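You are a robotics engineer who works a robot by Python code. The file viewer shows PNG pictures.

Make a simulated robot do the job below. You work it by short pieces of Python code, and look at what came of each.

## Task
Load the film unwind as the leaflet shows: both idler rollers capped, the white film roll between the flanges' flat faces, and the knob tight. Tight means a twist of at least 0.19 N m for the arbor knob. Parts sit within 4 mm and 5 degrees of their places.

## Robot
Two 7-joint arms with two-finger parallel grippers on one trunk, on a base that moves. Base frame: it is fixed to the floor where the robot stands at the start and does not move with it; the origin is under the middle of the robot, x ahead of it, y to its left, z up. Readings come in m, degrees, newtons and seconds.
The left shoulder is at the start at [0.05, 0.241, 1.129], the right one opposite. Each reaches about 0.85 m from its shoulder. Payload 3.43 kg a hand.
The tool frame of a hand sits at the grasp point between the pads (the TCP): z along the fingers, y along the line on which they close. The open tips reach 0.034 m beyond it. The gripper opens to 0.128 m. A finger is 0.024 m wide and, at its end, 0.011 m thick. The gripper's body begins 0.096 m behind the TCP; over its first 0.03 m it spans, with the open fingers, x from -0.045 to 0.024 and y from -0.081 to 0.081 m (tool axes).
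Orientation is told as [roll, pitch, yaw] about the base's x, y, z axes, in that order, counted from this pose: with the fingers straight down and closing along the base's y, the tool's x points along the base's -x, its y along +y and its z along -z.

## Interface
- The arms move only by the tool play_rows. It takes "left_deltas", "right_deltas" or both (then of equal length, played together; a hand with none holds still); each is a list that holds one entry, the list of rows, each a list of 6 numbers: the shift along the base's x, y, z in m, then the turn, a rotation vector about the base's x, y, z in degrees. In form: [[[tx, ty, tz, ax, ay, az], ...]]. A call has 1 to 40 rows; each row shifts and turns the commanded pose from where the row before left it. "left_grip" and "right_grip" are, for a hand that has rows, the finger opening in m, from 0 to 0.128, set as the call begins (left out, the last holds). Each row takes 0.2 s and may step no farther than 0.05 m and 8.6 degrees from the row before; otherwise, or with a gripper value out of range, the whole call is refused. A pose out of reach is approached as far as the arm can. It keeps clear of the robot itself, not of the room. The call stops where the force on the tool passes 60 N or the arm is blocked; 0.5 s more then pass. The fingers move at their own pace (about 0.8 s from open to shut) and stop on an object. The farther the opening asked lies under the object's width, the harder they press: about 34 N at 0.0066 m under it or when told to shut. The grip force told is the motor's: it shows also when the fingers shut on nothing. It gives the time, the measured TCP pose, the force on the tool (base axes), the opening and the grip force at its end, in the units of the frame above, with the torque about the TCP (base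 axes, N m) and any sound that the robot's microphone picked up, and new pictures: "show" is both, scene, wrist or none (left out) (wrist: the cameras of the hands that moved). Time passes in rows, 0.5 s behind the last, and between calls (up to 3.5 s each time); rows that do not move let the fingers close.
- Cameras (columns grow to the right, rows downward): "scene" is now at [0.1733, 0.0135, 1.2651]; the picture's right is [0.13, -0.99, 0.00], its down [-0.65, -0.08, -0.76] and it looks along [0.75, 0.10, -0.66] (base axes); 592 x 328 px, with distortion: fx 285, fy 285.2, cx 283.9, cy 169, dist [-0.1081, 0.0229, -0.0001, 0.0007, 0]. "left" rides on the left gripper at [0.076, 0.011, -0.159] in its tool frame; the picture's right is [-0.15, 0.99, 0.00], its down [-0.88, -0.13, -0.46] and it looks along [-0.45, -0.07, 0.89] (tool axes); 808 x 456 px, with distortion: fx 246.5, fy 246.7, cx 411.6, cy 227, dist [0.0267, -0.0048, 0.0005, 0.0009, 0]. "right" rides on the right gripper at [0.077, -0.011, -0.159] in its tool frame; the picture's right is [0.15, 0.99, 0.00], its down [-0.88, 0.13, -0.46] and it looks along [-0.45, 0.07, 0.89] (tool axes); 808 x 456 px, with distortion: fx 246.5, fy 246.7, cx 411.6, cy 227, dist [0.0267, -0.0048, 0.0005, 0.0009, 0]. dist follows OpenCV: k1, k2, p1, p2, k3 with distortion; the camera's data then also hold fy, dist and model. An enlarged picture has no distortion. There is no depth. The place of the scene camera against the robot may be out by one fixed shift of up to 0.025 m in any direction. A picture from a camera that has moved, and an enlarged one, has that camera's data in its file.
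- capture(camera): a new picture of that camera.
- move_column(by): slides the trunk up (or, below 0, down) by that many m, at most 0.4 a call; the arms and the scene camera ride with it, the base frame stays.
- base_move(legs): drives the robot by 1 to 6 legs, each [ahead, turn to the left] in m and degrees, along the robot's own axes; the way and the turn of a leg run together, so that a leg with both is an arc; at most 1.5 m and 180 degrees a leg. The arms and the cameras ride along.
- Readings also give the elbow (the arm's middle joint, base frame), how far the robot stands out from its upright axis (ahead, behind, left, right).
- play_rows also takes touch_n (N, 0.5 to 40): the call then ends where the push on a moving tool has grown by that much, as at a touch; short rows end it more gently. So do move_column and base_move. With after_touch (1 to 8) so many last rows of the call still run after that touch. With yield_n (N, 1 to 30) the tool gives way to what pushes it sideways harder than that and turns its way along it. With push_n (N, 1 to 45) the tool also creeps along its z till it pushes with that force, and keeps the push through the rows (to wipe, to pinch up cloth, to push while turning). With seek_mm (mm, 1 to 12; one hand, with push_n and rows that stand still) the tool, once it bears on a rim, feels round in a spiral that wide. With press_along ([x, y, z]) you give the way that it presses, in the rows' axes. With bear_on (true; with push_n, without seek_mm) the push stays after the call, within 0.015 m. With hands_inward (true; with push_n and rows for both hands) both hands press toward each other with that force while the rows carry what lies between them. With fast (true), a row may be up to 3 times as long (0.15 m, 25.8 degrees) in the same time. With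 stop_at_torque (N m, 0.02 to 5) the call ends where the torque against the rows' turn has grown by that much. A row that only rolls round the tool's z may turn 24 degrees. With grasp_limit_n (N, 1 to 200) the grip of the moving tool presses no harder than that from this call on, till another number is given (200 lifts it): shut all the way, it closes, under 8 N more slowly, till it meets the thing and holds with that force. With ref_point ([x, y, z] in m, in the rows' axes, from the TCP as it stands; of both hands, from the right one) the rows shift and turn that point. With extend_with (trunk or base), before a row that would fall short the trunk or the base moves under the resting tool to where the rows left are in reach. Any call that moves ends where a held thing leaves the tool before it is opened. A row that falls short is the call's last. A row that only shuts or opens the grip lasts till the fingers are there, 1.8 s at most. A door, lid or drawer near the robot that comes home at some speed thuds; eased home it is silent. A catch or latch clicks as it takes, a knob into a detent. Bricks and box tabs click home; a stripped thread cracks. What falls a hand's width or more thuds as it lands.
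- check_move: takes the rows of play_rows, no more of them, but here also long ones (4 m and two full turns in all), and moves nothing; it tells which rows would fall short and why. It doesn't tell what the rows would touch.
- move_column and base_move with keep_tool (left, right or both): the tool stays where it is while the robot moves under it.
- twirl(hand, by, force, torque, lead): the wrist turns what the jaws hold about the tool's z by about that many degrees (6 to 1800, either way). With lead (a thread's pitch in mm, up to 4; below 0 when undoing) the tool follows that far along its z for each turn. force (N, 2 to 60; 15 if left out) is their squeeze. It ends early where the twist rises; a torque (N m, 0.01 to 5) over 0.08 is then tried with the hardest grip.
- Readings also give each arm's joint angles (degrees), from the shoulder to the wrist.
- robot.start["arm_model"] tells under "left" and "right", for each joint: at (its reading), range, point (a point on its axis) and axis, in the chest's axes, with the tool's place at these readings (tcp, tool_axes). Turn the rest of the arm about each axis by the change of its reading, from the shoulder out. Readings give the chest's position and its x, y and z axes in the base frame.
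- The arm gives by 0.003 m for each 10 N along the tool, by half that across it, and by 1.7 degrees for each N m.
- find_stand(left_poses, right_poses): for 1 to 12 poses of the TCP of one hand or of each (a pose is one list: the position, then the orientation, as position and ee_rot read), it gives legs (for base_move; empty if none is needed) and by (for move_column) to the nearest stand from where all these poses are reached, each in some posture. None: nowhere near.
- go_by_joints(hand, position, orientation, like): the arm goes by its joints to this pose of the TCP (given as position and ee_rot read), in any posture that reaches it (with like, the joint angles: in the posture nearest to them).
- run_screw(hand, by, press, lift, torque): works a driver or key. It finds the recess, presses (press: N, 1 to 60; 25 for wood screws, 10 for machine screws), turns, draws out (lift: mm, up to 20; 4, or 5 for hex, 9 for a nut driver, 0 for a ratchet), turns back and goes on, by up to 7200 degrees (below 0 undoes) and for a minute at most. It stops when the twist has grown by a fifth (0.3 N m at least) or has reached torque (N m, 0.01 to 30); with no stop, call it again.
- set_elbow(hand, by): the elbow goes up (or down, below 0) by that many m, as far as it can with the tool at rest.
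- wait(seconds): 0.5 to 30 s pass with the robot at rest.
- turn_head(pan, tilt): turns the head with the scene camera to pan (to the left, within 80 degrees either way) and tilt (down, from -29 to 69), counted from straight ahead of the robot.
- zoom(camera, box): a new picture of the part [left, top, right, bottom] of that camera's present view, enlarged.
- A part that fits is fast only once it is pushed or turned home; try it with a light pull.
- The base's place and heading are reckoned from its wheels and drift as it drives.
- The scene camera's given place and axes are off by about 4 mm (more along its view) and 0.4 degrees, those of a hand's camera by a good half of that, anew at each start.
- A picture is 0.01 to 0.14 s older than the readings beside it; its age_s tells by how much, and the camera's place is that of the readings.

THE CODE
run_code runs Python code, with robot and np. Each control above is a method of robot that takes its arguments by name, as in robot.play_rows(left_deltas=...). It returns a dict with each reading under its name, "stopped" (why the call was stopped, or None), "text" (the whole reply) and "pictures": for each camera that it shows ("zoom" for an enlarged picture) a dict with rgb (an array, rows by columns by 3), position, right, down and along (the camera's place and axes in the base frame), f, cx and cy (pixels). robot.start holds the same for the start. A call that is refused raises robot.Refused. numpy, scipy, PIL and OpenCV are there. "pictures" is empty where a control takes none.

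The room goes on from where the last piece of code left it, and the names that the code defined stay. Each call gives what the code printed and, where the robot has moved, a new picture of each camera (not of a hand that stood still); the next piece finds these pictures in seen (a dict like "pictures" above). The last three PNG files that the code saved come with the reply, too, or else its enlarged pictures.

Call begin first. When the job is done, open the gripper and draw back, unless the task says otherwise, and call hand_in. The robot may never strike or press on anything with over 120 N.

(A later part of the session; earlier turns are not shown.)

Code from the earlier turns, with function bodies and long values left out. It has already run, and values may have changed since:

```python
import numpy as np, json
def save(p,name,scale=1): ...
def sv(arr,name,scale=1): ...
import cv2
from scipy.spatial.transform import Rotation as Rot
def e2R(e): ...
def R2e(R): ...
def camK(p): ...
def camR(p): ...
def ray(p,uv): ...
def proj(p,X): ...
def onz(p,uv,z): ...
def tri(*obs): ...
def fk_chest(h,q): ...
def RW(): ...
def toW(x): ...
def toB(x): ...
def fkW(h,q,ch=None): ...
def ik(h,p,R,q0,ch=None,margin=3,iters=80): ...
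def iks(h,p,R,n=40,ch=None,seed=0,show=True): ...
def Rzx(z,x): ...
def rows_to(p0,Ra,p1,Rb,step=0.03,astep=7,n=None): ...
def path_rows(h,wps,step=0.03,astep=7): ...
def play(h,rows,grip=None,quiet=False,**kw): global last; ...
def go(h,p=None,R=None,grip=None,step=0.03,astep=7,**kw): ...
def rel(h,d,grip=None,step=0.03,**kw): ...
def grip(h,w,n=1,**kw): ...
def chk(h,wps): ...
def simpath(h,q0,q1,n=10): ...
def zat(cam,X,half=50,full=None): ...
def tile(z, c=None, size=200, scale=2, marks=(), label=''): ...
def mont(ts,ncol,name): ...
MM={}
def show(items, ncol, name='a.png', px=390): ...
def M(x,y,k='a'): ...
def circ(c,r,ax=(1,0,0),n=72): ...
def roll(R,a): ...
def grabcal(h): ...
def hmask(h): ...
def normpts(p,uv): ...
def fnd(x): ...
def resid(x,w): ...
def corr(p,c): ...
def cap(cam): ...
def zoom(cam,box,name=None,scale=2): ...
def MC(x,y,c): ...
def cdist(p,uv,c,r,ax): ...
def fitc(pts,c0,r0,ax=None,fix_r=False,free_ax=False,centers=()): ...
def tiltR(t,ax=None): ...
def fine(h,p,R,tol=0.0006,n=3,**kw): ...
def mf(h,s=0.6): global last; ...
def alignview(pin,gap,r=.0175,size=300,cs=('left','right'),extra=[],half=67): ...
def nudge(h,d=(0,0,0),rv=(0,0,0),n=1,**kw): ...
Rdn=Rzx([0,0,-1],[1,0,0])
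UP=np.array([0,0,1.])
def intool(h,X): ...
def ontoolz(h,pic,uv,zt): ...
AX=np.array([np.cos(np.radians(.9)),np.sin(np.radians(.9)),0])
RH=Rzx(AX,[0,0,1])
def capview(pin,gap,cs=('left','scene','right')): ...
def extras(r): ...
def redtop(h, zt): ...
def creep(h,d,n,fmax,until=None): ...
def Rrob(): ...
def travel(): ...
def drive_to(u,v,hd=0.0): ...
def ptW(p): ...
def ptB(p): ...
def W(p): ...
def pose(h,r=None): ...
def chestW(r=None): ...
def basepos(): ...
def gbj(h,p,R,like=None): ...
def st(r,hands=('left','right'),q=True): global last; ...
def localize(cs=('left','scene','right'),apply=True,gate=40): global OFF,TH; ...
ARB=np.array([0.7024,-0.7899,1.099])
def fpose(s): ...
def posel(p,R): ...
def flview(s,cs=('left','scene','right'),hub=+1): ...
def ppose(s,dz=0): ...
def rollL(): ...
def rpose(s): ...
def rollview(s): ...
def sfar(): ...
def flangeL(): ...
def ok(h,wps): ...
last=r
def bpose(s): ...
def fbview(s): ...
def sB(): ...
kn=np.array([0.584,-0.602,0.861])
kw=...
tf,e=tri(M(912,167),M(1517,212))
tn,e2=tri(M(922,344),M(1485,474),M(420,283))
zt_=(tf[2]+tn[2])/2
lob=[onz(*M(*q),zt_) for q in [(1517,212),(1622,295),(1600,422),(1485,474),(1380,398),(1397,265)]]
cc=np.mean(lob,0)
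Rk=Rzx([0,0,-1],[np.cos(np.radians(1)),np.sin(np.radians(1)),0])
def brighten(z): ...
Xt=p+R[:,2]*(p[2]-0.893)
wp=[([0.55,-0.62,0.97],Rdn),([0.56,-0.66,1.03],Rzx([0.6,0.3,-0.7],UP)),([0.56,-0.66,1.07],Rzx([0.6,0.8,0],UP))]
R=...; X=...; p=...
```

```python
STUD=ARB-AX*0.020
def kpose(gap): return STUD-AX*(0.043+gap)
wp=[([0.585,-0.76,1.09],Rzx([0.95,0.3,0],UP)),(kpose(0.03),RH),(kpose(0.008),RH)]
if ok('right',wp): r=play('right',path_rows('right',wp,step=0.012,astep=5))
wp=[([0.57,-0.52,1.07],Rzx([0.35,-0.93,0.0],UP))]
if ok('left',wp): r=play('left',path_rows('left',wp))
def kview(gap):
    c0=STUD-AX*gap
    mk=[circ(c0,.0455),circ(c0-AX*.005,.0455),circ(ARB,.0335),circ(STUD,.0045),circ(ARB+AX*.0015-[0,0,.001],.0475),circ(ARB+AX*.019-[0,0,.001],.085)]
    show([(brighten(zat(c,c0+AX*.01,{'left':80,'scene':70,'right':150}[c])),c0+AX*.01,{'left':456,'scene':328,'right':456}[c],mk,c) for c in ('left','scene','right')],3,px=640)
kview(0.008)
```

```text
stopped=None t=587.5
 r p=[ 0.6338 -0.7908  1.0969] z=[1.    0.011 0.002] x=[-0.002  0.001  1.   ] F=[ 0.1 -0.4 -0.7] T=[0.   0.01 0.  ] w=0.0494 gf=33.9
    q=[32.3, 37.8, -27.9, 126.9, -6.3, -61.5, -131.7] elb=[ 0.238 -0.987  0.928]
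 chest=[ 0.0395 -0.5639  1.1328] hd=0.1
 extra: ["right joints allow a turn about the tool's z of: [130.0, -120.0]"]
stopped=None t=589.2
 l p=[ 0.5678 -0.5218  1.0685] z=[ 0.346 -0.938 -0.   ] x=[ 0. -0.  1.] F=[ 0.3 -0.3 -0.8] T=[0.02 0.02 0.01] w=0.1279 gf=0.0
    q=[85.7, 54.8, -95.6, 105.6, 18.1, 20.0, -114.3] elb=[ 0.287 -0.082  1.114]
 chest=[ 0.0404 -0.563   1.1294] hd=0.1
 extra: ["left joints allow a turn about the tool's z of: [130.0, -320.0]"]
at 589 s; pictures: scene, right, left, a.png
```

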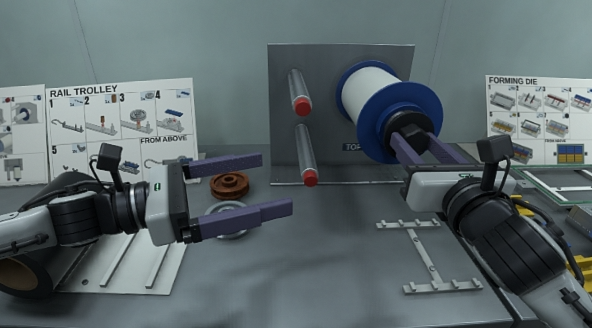

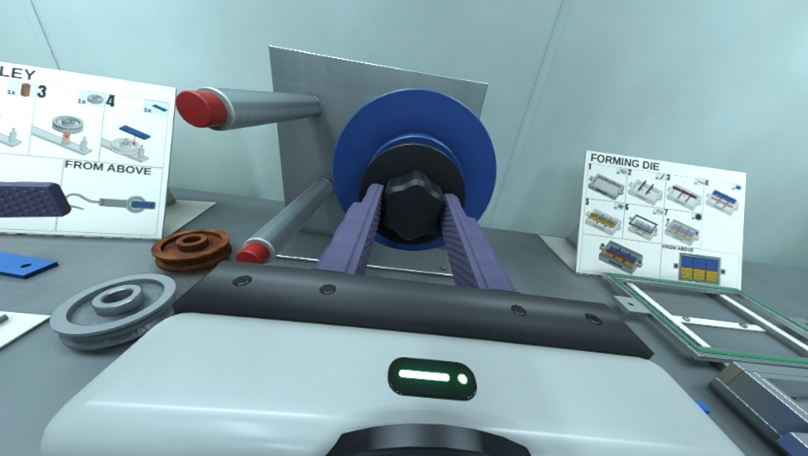

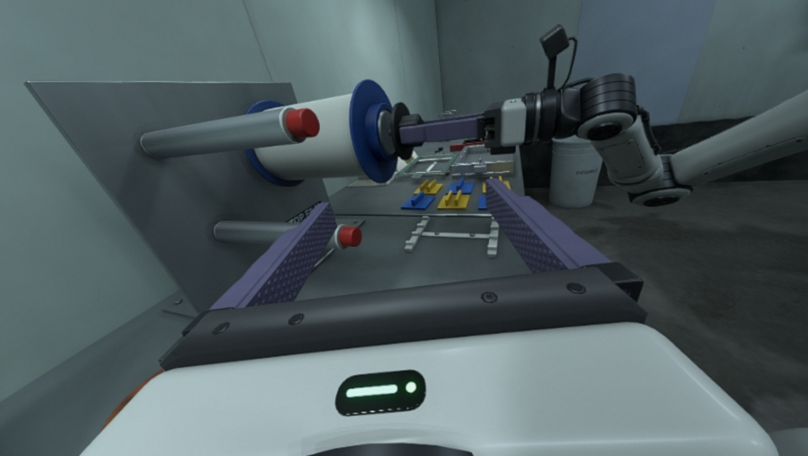

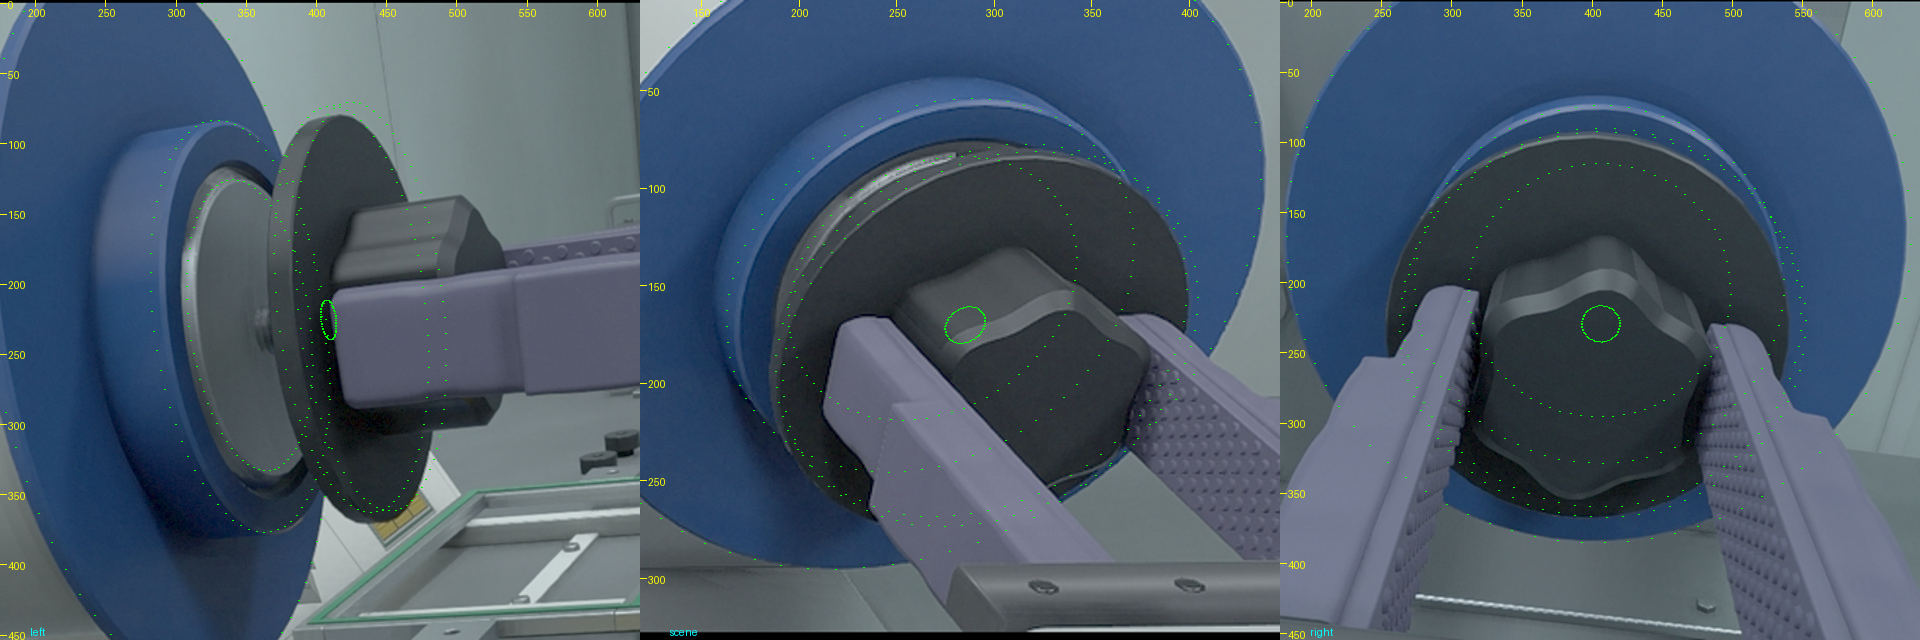

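```python
rel('right',[0,-0.0017,0.0022])
kview(0.0045)
```

```text
stopped=None t=589.9
 r p=[ 0.632  -0.7929  1.1001] z=[1.    0.016 0.002] x=[-0.002  0.     1.   ] F=[-0.1 -0.5 -1.8] T=[ 0.02  0.06 -0.01] w=0.0494 gf=33.8
    q=[33.0, 38.2, -27.6, 127.1, -5.4, -61.9, -131.9] elb=[ 0.24 -0.99  0.93]
 chest=[ 0.0404 -0.563   1.1294] hd=0.1
 extra: ["right joints allow a turn about the tool's z of: [130.0, -120.0]"]
at 590 s; pictures: scene, right, left, a.png
```

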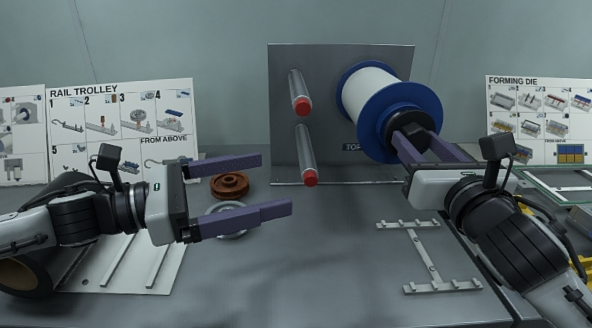

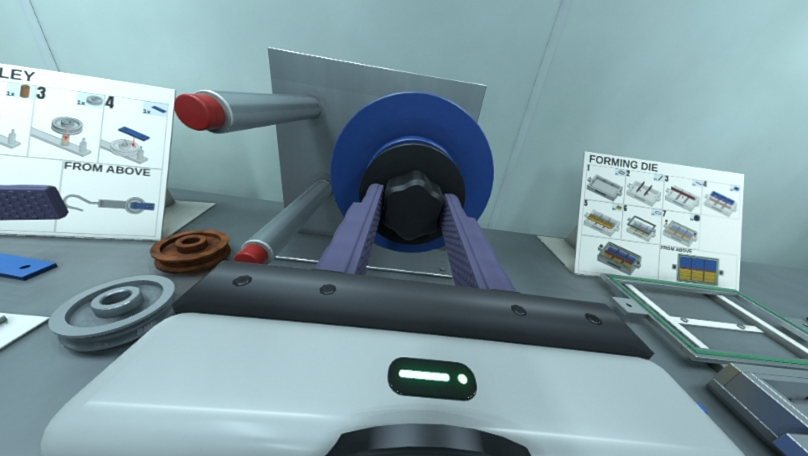

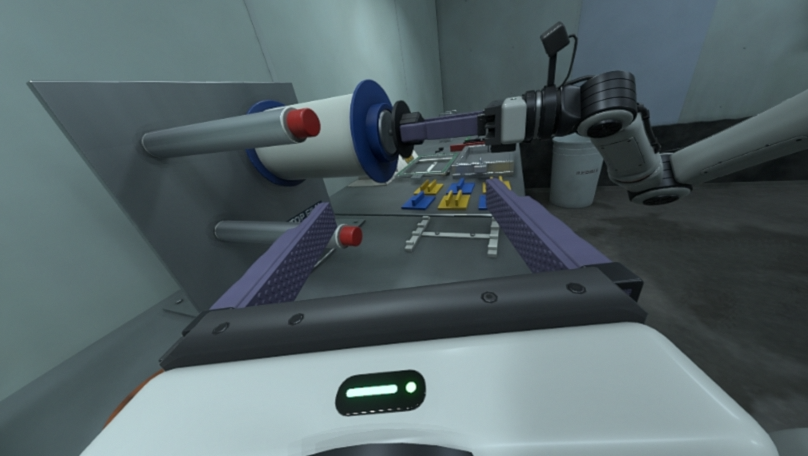

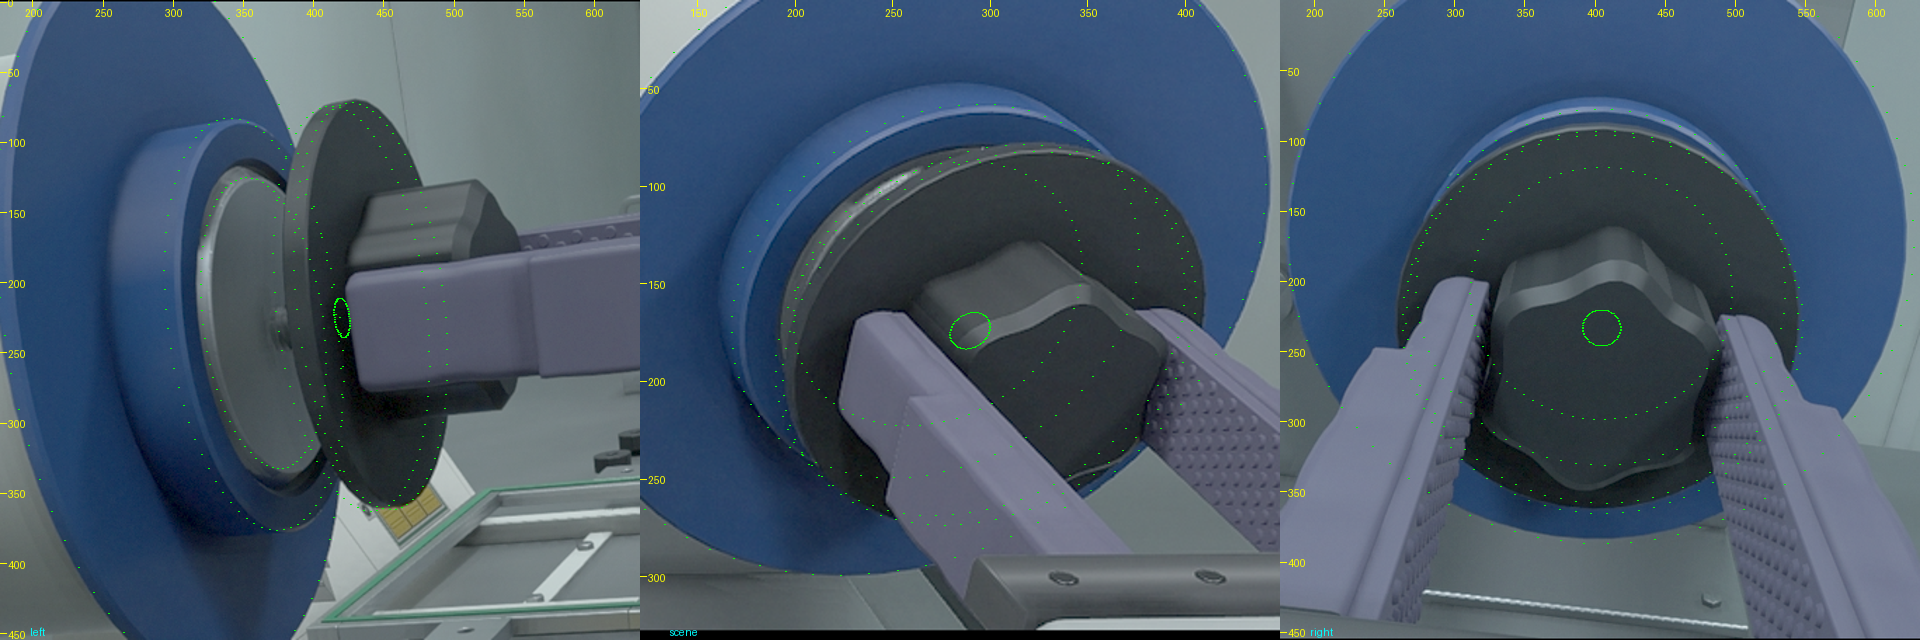

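```python
rel('right',[0,0,-0.0004],quiet=True)
r=creep('right',AX*0.0015,18,5)
def kgap():
    p,R=pose('right'); return (ARB-(p+R[:,2]*0.043))@AX
print('face to arbor end',kgap())
kview(kgap()-0.02)
```

```text
0 [ 0.6332 -0.7922  1.1001] [-0.  0. -1.] [ 0.06  0.05 -0.01] []
1 [ 0.6349 -0.7933  1.1011] [ 0.  -0.1 -1.2] [-0.01  0.06  0.03] []
2 [ 0.635 -0.793  1.1  ] [ 0.2 -0.  -1.2] [0.   0.05 0.  ] []
3 [ 0.6371 -0.7929  1.101 ] [-0.2 -0.  -1.2] [ 0.02  0.02 -0.04] []
4 [ 0.6388 -0.7921  1.0996] [-1.9 -1.  -2.3] [0.03 0.08 0.  ] []
5 [ 0.6404 -0.7935  1.1002] [-0.3  0.8 -2.9] [-0.01  0.14  0.03] []
6 [ 0.6422 -0.793   1.0996] [-0.5 -0.2 -3. ] [-0.01  0.11  0.  ] []
7 [ 0.6436 -0.7933  1.0997] [-0.5  0.3 -3.2] [ 0.02  0.1  -0.02] []
8 [ 0.6435 -0.7923  1.1001] [-0.5  0.3 -3.3] [-0.01  0.12  0.03] []
9 [ 0.6468 -0.7914  1.0996] [-0.6 -1.1 -3.4] [-0.01  0.12 -0.03] []
10 [ 0.648  -0.7924  1.0998] [-1.5 -1.  -3.6] [ 0.    0.1  -0.01] []
11 [ 0.6506 -0.793   1.1007] [-0.4 -0.3 -4.8] [-0.    0.2  -0.02] []
12 [ 0.6513 -0.7925  1.0986] [-1.4 -1.1 -8.2] [-0.03  0.06 -0.02] []
13 [ 0.6513 -0.7925  1.0986] [-4.8 -2.2 -9.5] [ 0.03  0.09 -0.08] []
14 [ 0.6513 -0.7925  1.0986] [ -9.   -2.4 -10.1] [ 0.01  0.13 -0.06] []
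face to arbor end 0.008112201303347822
at 604 s; pictures: scene, right, left, a.png
```

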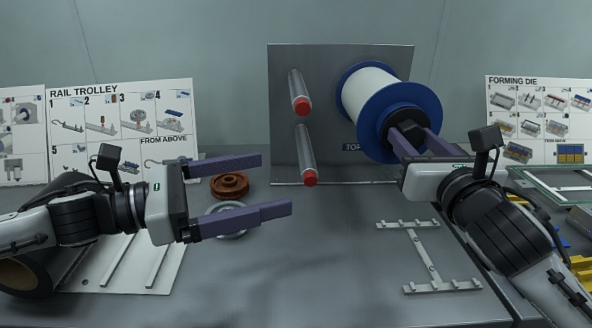

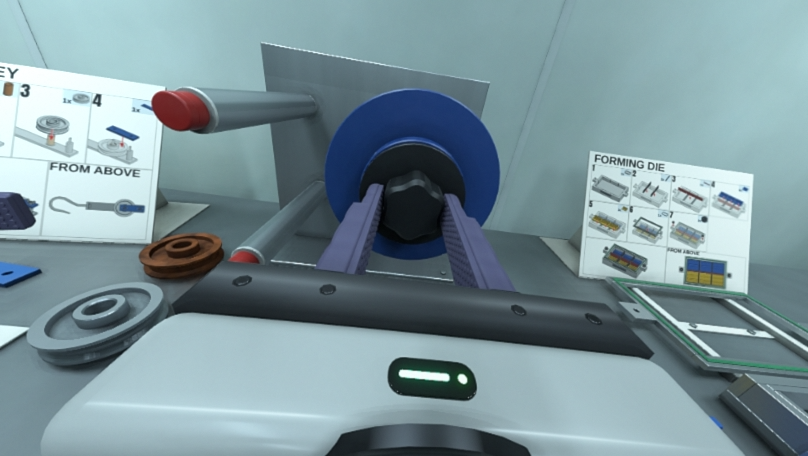

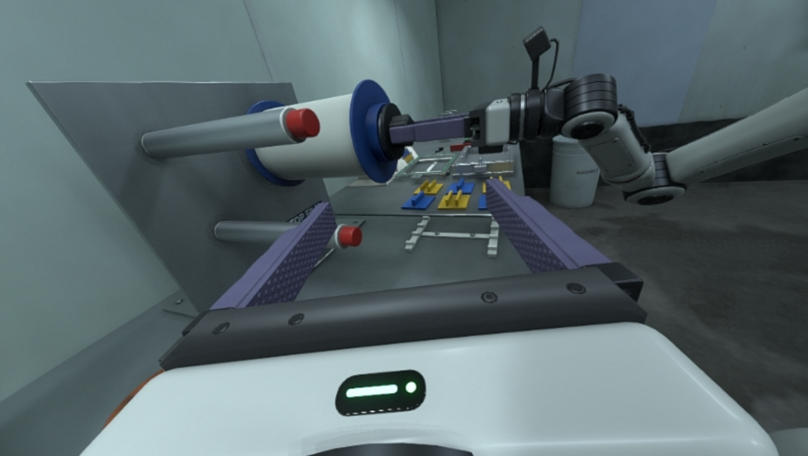

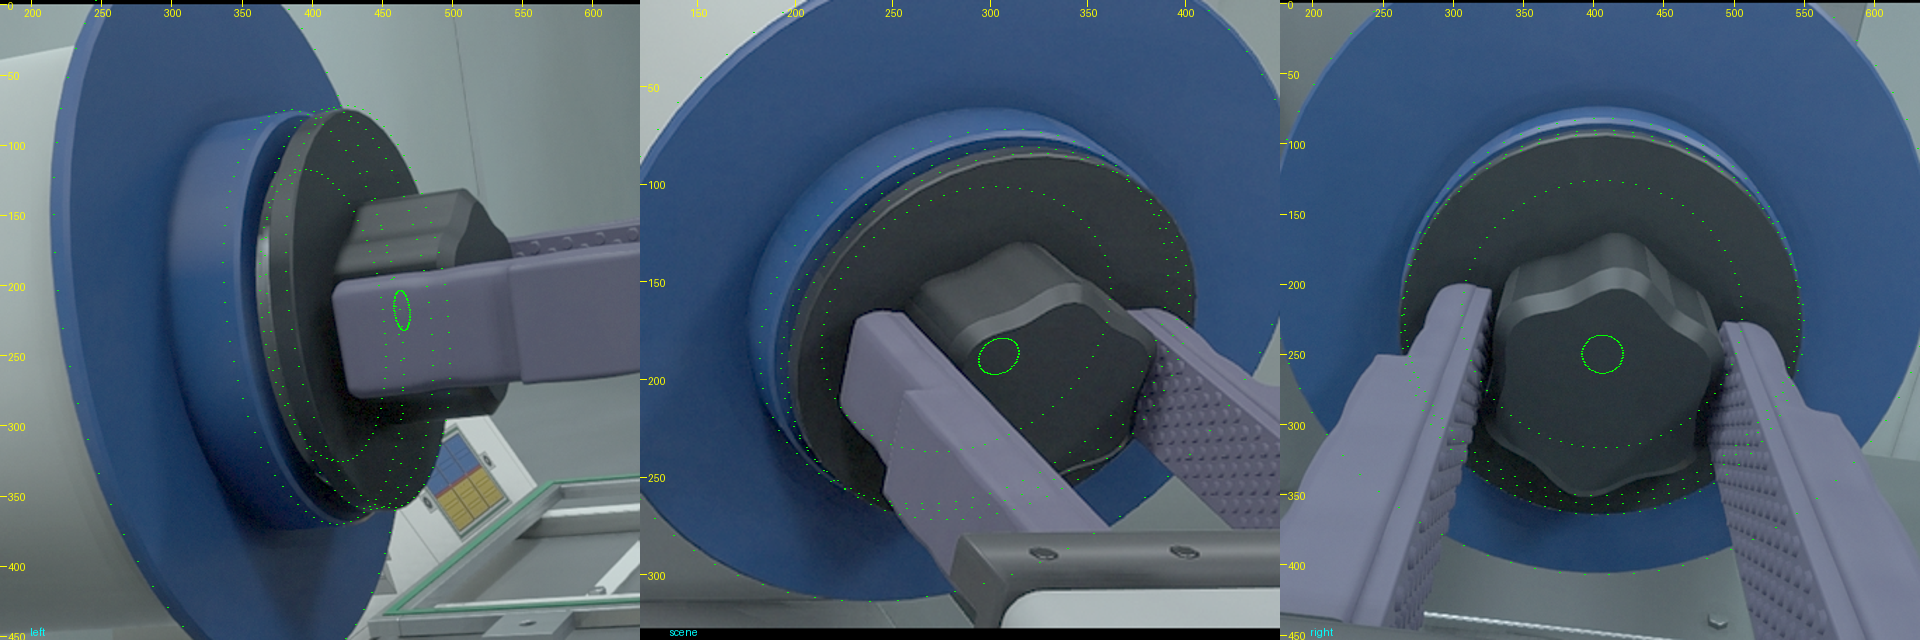

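```python
def relax(h,w=(0,0,-1.2),push=3.0,n=4):
    for i in range(n):
        f=mf(h)-np.array(w); e=f+AX*push
        print('  f',f.round(1),toW(last[h+'_ft_torque']).round(2))
        if np.linalg.norm(e)<1.6: break
        d=e*0.00017; d+=AX*(e@AX)*0.00012
        nudge(h,d,quiet=True)
relax('right')
g0=kgap()
r=robot.twirl(hand='right',by=360,force=20,lead=1.75); st(r,('right',)); print(g0,kgap())
```

```text
f [-9.1 -2.7 -9.3] [-0.    0.13 -0.04]
  f [-2.8 -0.1 -3.2] [-0.01  0.3  -0.09]
  f [-2.8 -1.4 -1.9] [-0.    0.36 -0.06]
  f [-2.3 -0.1 -2.5] [-0.03  0.35 -0.1 ]
stopped=None t=635.2
 r p=[ 0.6519 -0.7925  1.1007] z=[1.    0.011 0.008] x=[-0.008 -0.004  1.   ] F=[ 0.2 -0.9 -0.1] T=[-0.01  0.03 -0.01] w=0.0745 gf=0.0
    q=[46.0, 48.0, -44.0, 122.7, -6.4, -61.0, -115.7] elb=[ 0.257 -1.027  0.992]
 chest=[ 0.0407 -0.5639  1.1302] hd=0.1
 extra: ['left_mean force: [-0.02, -0.16, 0.03]', 'right_mean force: [-0.06, 0.23, -0.07]', 'fingers rolled: 360.0', 'strokes: 4']
0.008112014837228959 0.007488006001657159
at 635 s; pictures: scene, right, left
```

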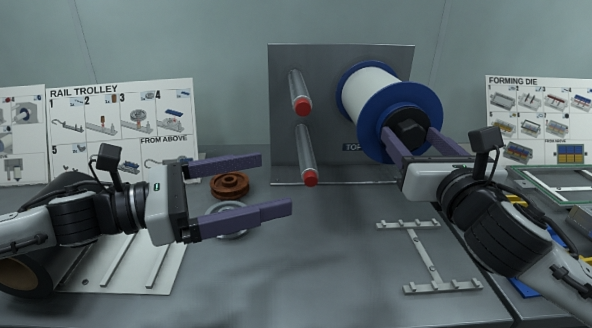

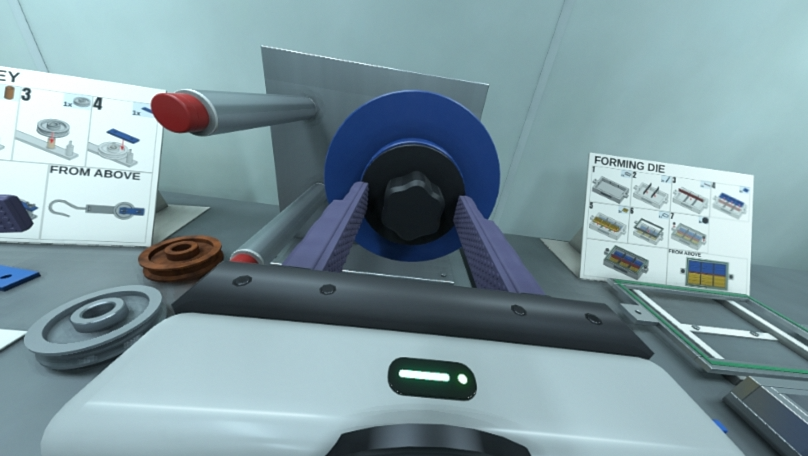

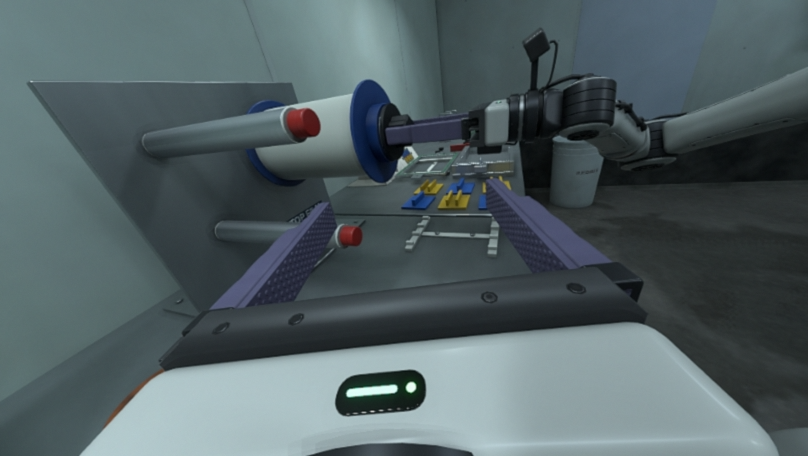

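```python
zprev=MM['a'][0][0][0]
def knob_gap(z):
    # washer rim position from the side camera: best-fitting offset along the arbor
    g=cv2.cvtColor(z['rgb'].astype('uint8'),cv2.COLOR_RGB2GRAY).astype(float)
    return g
KZ=[zprev]
def kside():
    z=brighten(zat('left',ARB-AX*0.005,67)); KZ.append(z)
    X=ARB-AX*0.005
    mk=[circ(ARB-AX*g,.0455,n=24)[i] for g in (0,0.005,0.010,0.015) for i in (0,12)]
    show([(q,X,330,[],str(i)) for i,q in list(enumerate(KZ))[-2:]],2,px=660)
    return z
kside();
```

```text
at 635 s; pictures: a.png
```

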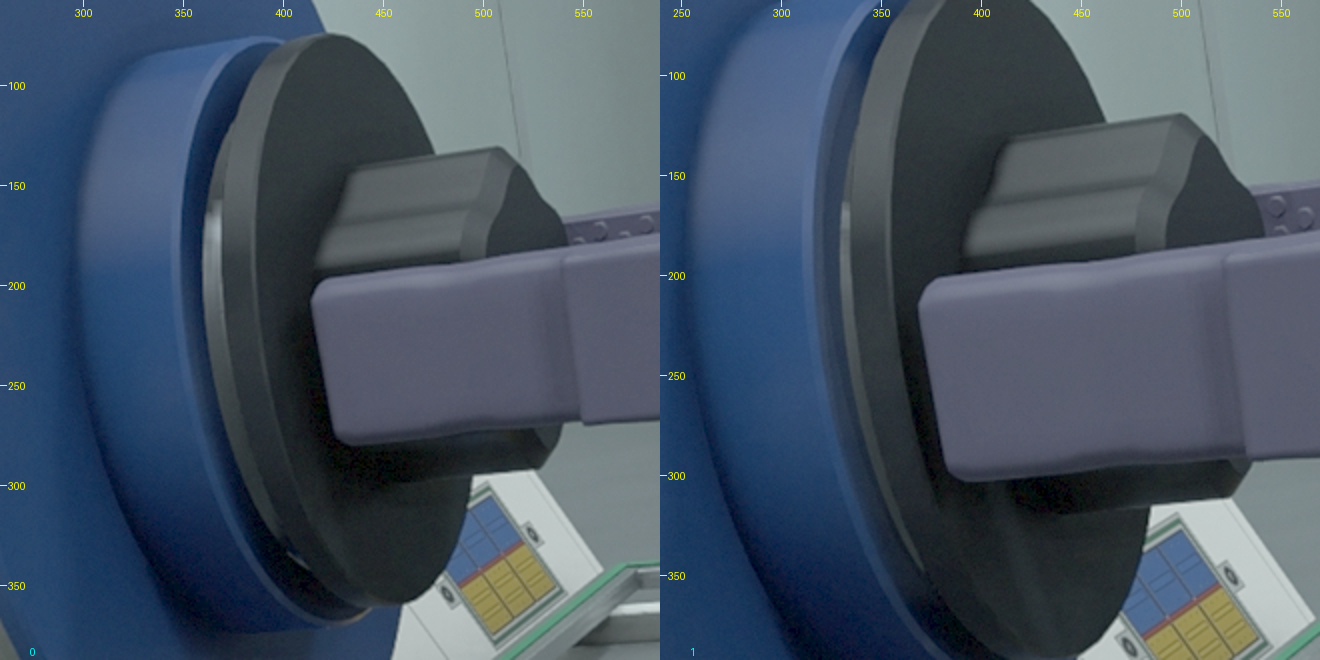

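```python
rel('right',[0,0,-0.0005],quiet=True)
r=robot.twirl(hand='right',by=1440,force=20,lead=1.7,torque=0.30); st(r,('right',)); print(r['text'].split('head pan')[-1]); print(kgap())
kside();
```

```text
stopped=the twist at the wrist rose to the torque asked for t=692.6
 r p=[ 0.6553 -0.7921  1.1003] z=[1.    0.007 0.008] x=[-0.008 -0.009  1.   ] F=[-0.7 -0.2 -0.2] T=[-0.01 -0.02  0.  ] w=0.0744 gf=0.1
    q=[55.2, 52.5, -55.5, 122.1, -6.9, -61.8, -106.6] elb=[ 0.264 -1.04   1.026]
 chest=[ 0.0407 -0.5639  1.1302] hd=0.1
 extra: ['left_mean force: [-0.01, 0.12, 0.06]', 'right_mean force: [-0.3, 0.65, -0.16]', 'fingers rolled: 704.0', 'strokes: 7']
, tilt: [0.0, 30.0]
fingers rolled: 704.0
strokes: 7
stopped: the twist at the wrist rose to the torque asked for
0.004178467495709141
at 693 s; pictures: scene, right, a.png
```

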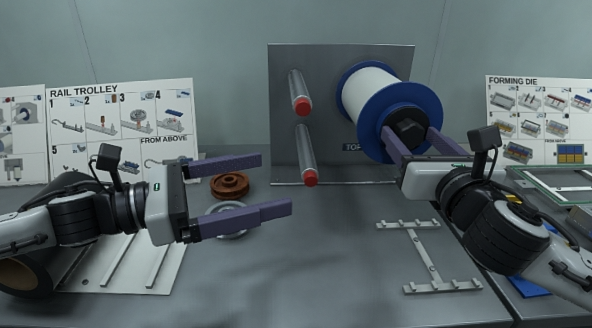

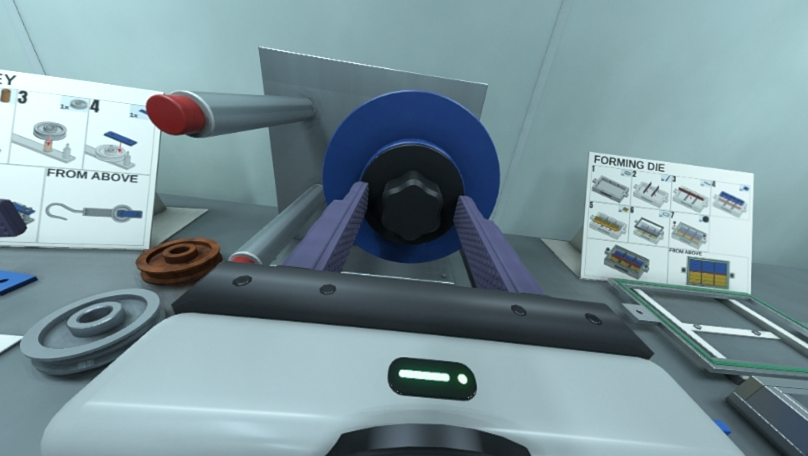

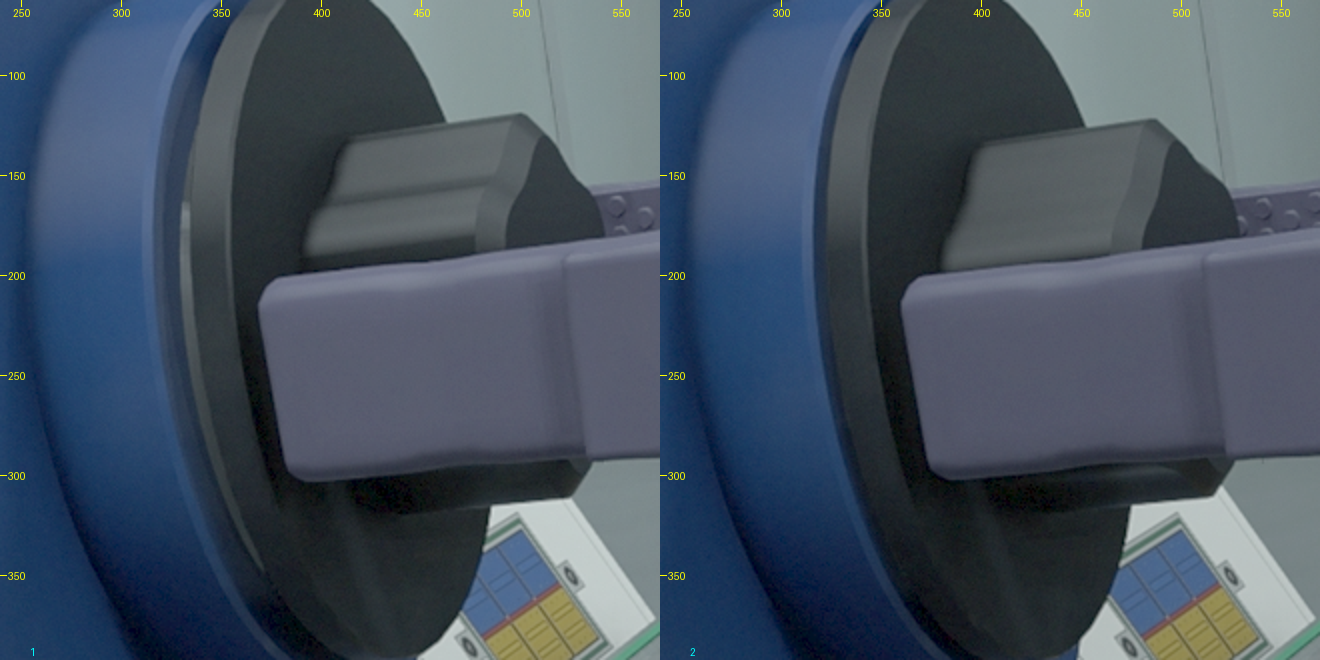

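```python
p,R=pose('right'); Xt=p+R[:,2]*0.013
zk0=brighten(zat('right',Xt,70))
show([(zk0,Xt,456,[Xt],'r')],1,px=800)
```

```text
at 693 s; pictures: a.png
```

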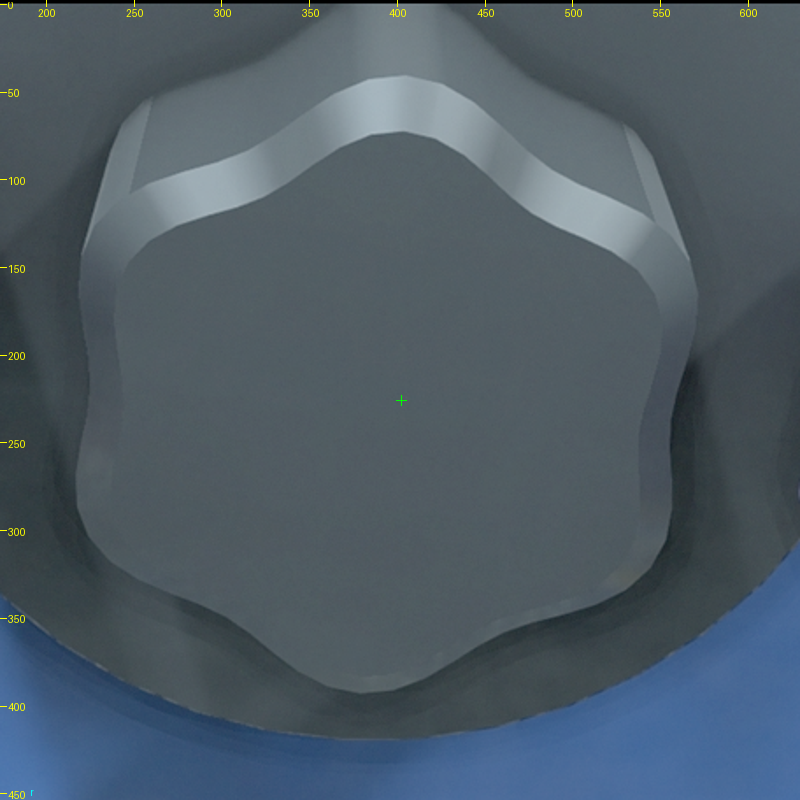

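```python
lob=np.array([ontoolz('right',*M(*q),0.012) for q in [(400,131),(648,278),(615,578),(368,677),(135,547),(128,262)]])
cc=lob.mean(0); ang=np.degrees(np.arctan2(lob[:,1]-cc[1],lob[:,0]-cc[0])); ph_=((ang+30)%60-30); print(cc,ph_.round(1),ph_.mean())
p,R=pose('right')
nudge('right',R@[cc[0]*.7,cc[1]*.7,0],R[:,2]*ph_.mean(),n=2,quiet=True)
def tq(n=4):
    global last
    T=[]
    for i in range(n):
        r=robot.wait(seconds=0.5); last=r; T.append(toW(r['right_ft_torque'])@AX)
    return np.mean(T),toW(r['right_mean force'])
print('open',tq())
r=grip('right',0.0,n=6,grasp_limit_n=15); print('shut',tq(), extras(r))
```

```text
[-0.0013 -0.0013  0.012 ] [-5.1 -8.4 -1.6 -5.3 -7.5 -4.1] -5.326979487910145
open (np.float64(0.004421064690095041), array([ 0.0687, -0.1334,  0.45  ]))
stopped=None t=698.0
 r p=[ 0.6553 -0.7932  1.0978] z=[1.    0.009 0.008] x=[-0.009  0.085  0.996] F=[ 1.3 -0.3  0.1] T=[-0.01  0.03  0.  ] w=0.0498 gf=13.1
    q=[56.3, 53.0, -57.2, 122.1, -7.2, -61.8, -110.7] elb=[ 0.264 -1.04   1.028]
 chest=[ 0.0407 -0.5639  1.1302] hd=0.1
 extra: ['left_mean force: [0.02, -0.03, 0.08]', 'right_mean force: [0.04, -0.19, 0.09]', "right joints allow a turn about the tool's z of: [220.0, -110.0]"]
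shut (np.float64(0.0055901294929819895), array([ 0.1019, -0.294 ,  0.01  ])) []
at 700 s; pictures: scene, right
```

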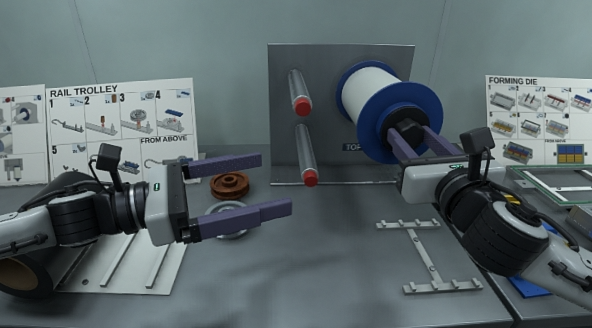

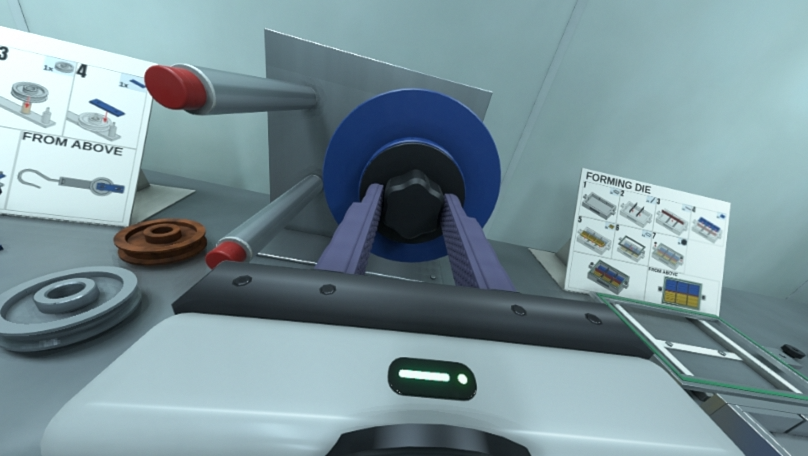

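```python
r=grip('right',0.0,n=4,grasp_limit_n=200,quiet=True); print(r['right_grip_force'],r['right_gripper_width'],tq())
Ra=pose('right')[1]
tot=0
for i in range(25):
    r=play('right',[list(map(float,np.r_[0,0,0,toB(AX)*0.3]))]+[[0.]*6]*2,quiet=True); tot+=0.3
    T,f=tq(3); a=np.degrees(Rot.from_matrix(pose('right')[1]@Ra.T).as_rotvec())@AX
    print('cmd %.1f meas %.2f T %.3f'%(tot,a,T),f.round(1),last['right_gripper_width'],extras(r))
    if r['stopped'] or abs(T)>0.28: break
```

```text
32.8 0.0497 (np.float64(6.379863036319166e-05), array([-0.1104,  0.2536, -0.11  ]))
cmd 0.3 meas 0.10 T -0.255 [-0.1 -0.1  0.1] 0.0497 []
cmd 0.6 meas 0.10 T -0.250 [0.2 0.1 0.1] 0.0497 []
cmd 0.9 meas 0.60 T -0.343 [-0.4 -0.   0.3] 0.0497 []
at 710 s; pictures: scene
```

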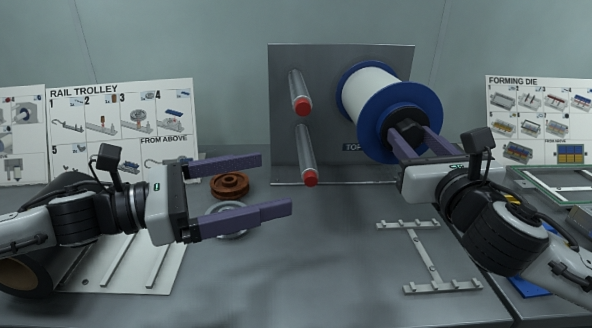

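```python
r=grip('right',0.085,n=4,quiet=True); print(extras(r))
r=rel('right',-AX*0.07,step=0.01,quiet=True)
wp=[([0.57,-0.86,1.16],Rzx([0.9,0.2,-0.3],UP)),([0.60,-0.93,1.20],Rzx([0.7,0.6,-0.2],UP))]
if ok('right',wp): r=play('right',path_rows('right',wp),grip=0.128)
F={c:cap(c) for c in ('left','scene','right')}
mid=ARB+AX*0.12
zs=[brighten(zat('left',mid+[0,0.08,-0.03],190,F['left'])),brighten(zat('right',mid+[0,0.03,0],220,F['right']))]
sv(np.vstack([z['rgb'] for z in zs]),'a.png',1.3)
save(zoom('scene',[235,35,485,200]),'b.png',2)
```

```text
[]
right hand would fall short: row 5, 6 (row 5: joint 7 at its end (1 is at the shoulder); short by 0.017 m and 6.0 degrees; another posture of the arm reaches the last pose; with extend_with the robot looks for a place from which the rows are in reach)
at 713 s; pictures: scene, right, a.png, b.png
```

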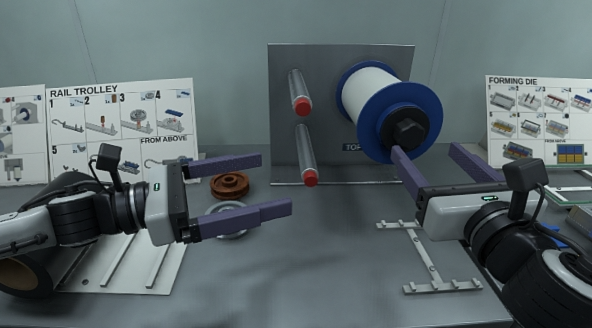

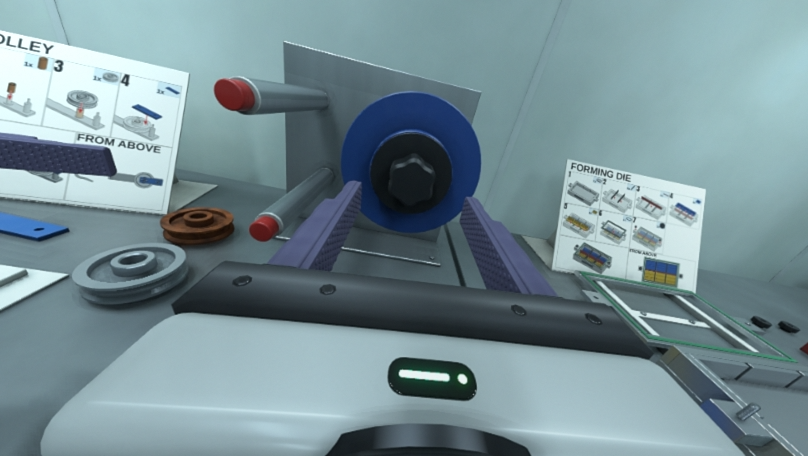

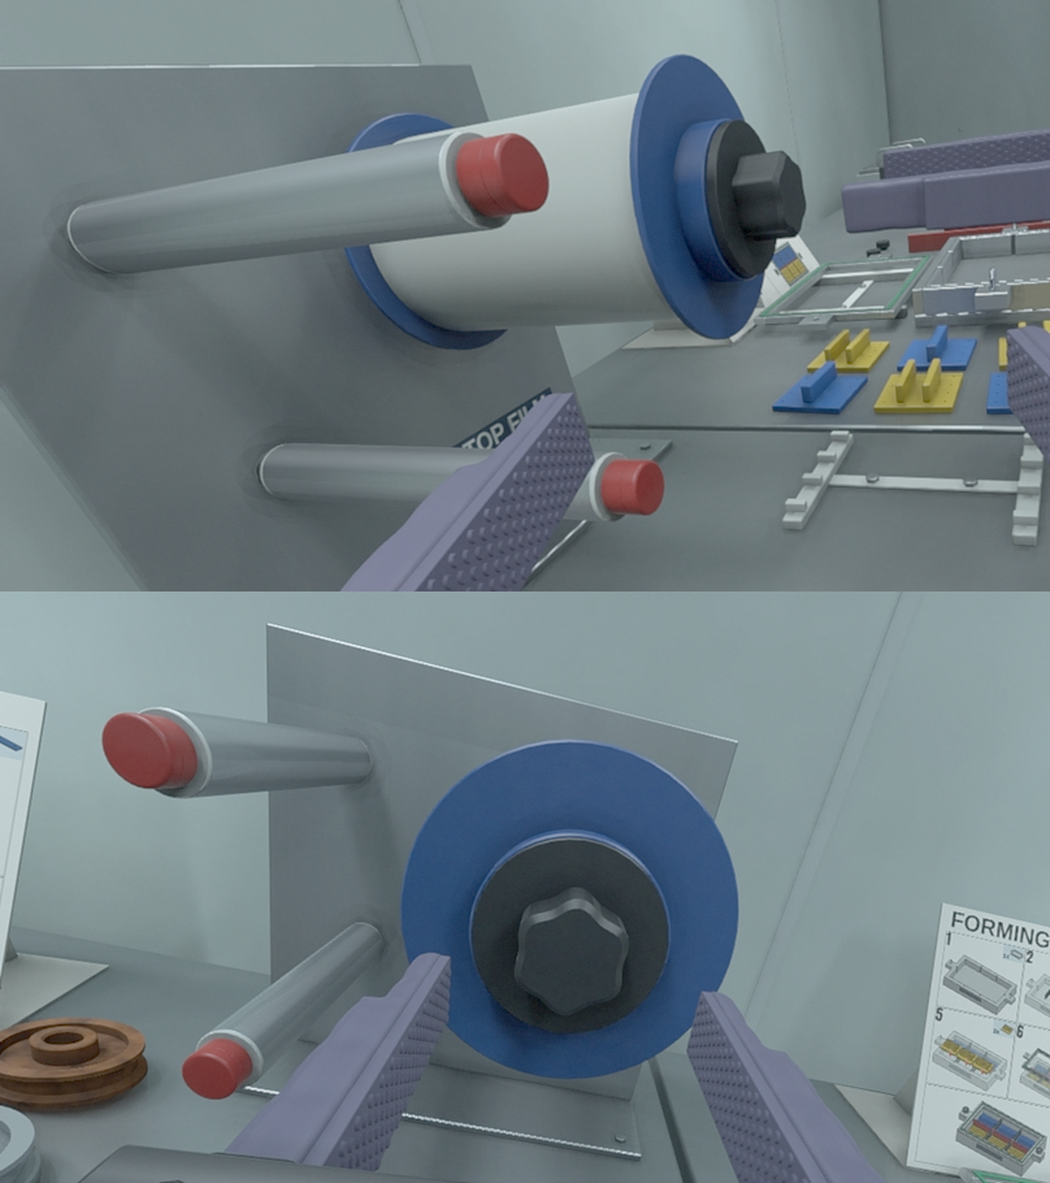

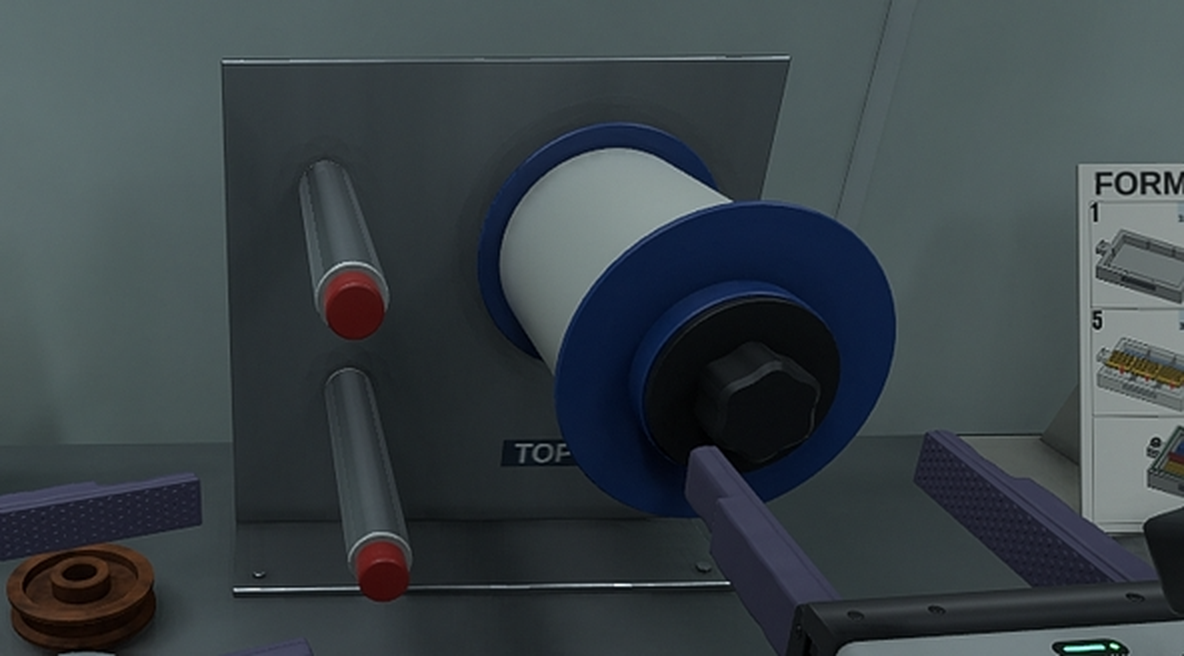

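```python
grip('right',0.128,quiet=True)
r=robot.base_move(legs=[[-0.18,0]]); last=r
rel('left',[0,0.10,0.10],quiet=True); rel('right',[0,-0.12,0.05],quiet=True)
st(last)
r=robot.turn_head(pan=45,tilt=28); save(r['pictures']['scene'],'a.png',2)
r=robot.turn_head(pan=0,tilt=28); save(r['pictures']['scene'],'b.png',2)
```

```text
stopped=None t=719.2
 l p=[ 0.3866 -0.422   1.1704] z=[ 0.349 -0.937 -0.   ] x=[ 0. -0.  1.] F=[ 0.1  0.  -0.5] T=[-0.01 -0.03  0.02] w=0.1279 gf=0.0
    q=[110.4, 66.0, -107.9, 101.9, 9.2, 35.1, -91.3] elb=[ 0.046 -0.048  1.171]
 r p=[ 0.4042 -0.9144  1.1506] z=[1.    0.011 0.007] x=[-0.008  0.068  0.998] F=[ 0.2  0.1 -0.2] T=[ 0.04  0.01 -0.01] w=0.1275 gf=0.1
    q=[52.7, 86.5, -46.9, 132.4, 7.6, -44.8, -101.6] elb=[-0.058 -1.114  1.118]
 chest=[-0.1411 -0.5617  1.1276] hd=0.0
 extra: ["right joints allow a turn about the tool's z of: [360.0, -70.0]"]
at 722 s; pictures: scene, right, left, a.png, b.png
```

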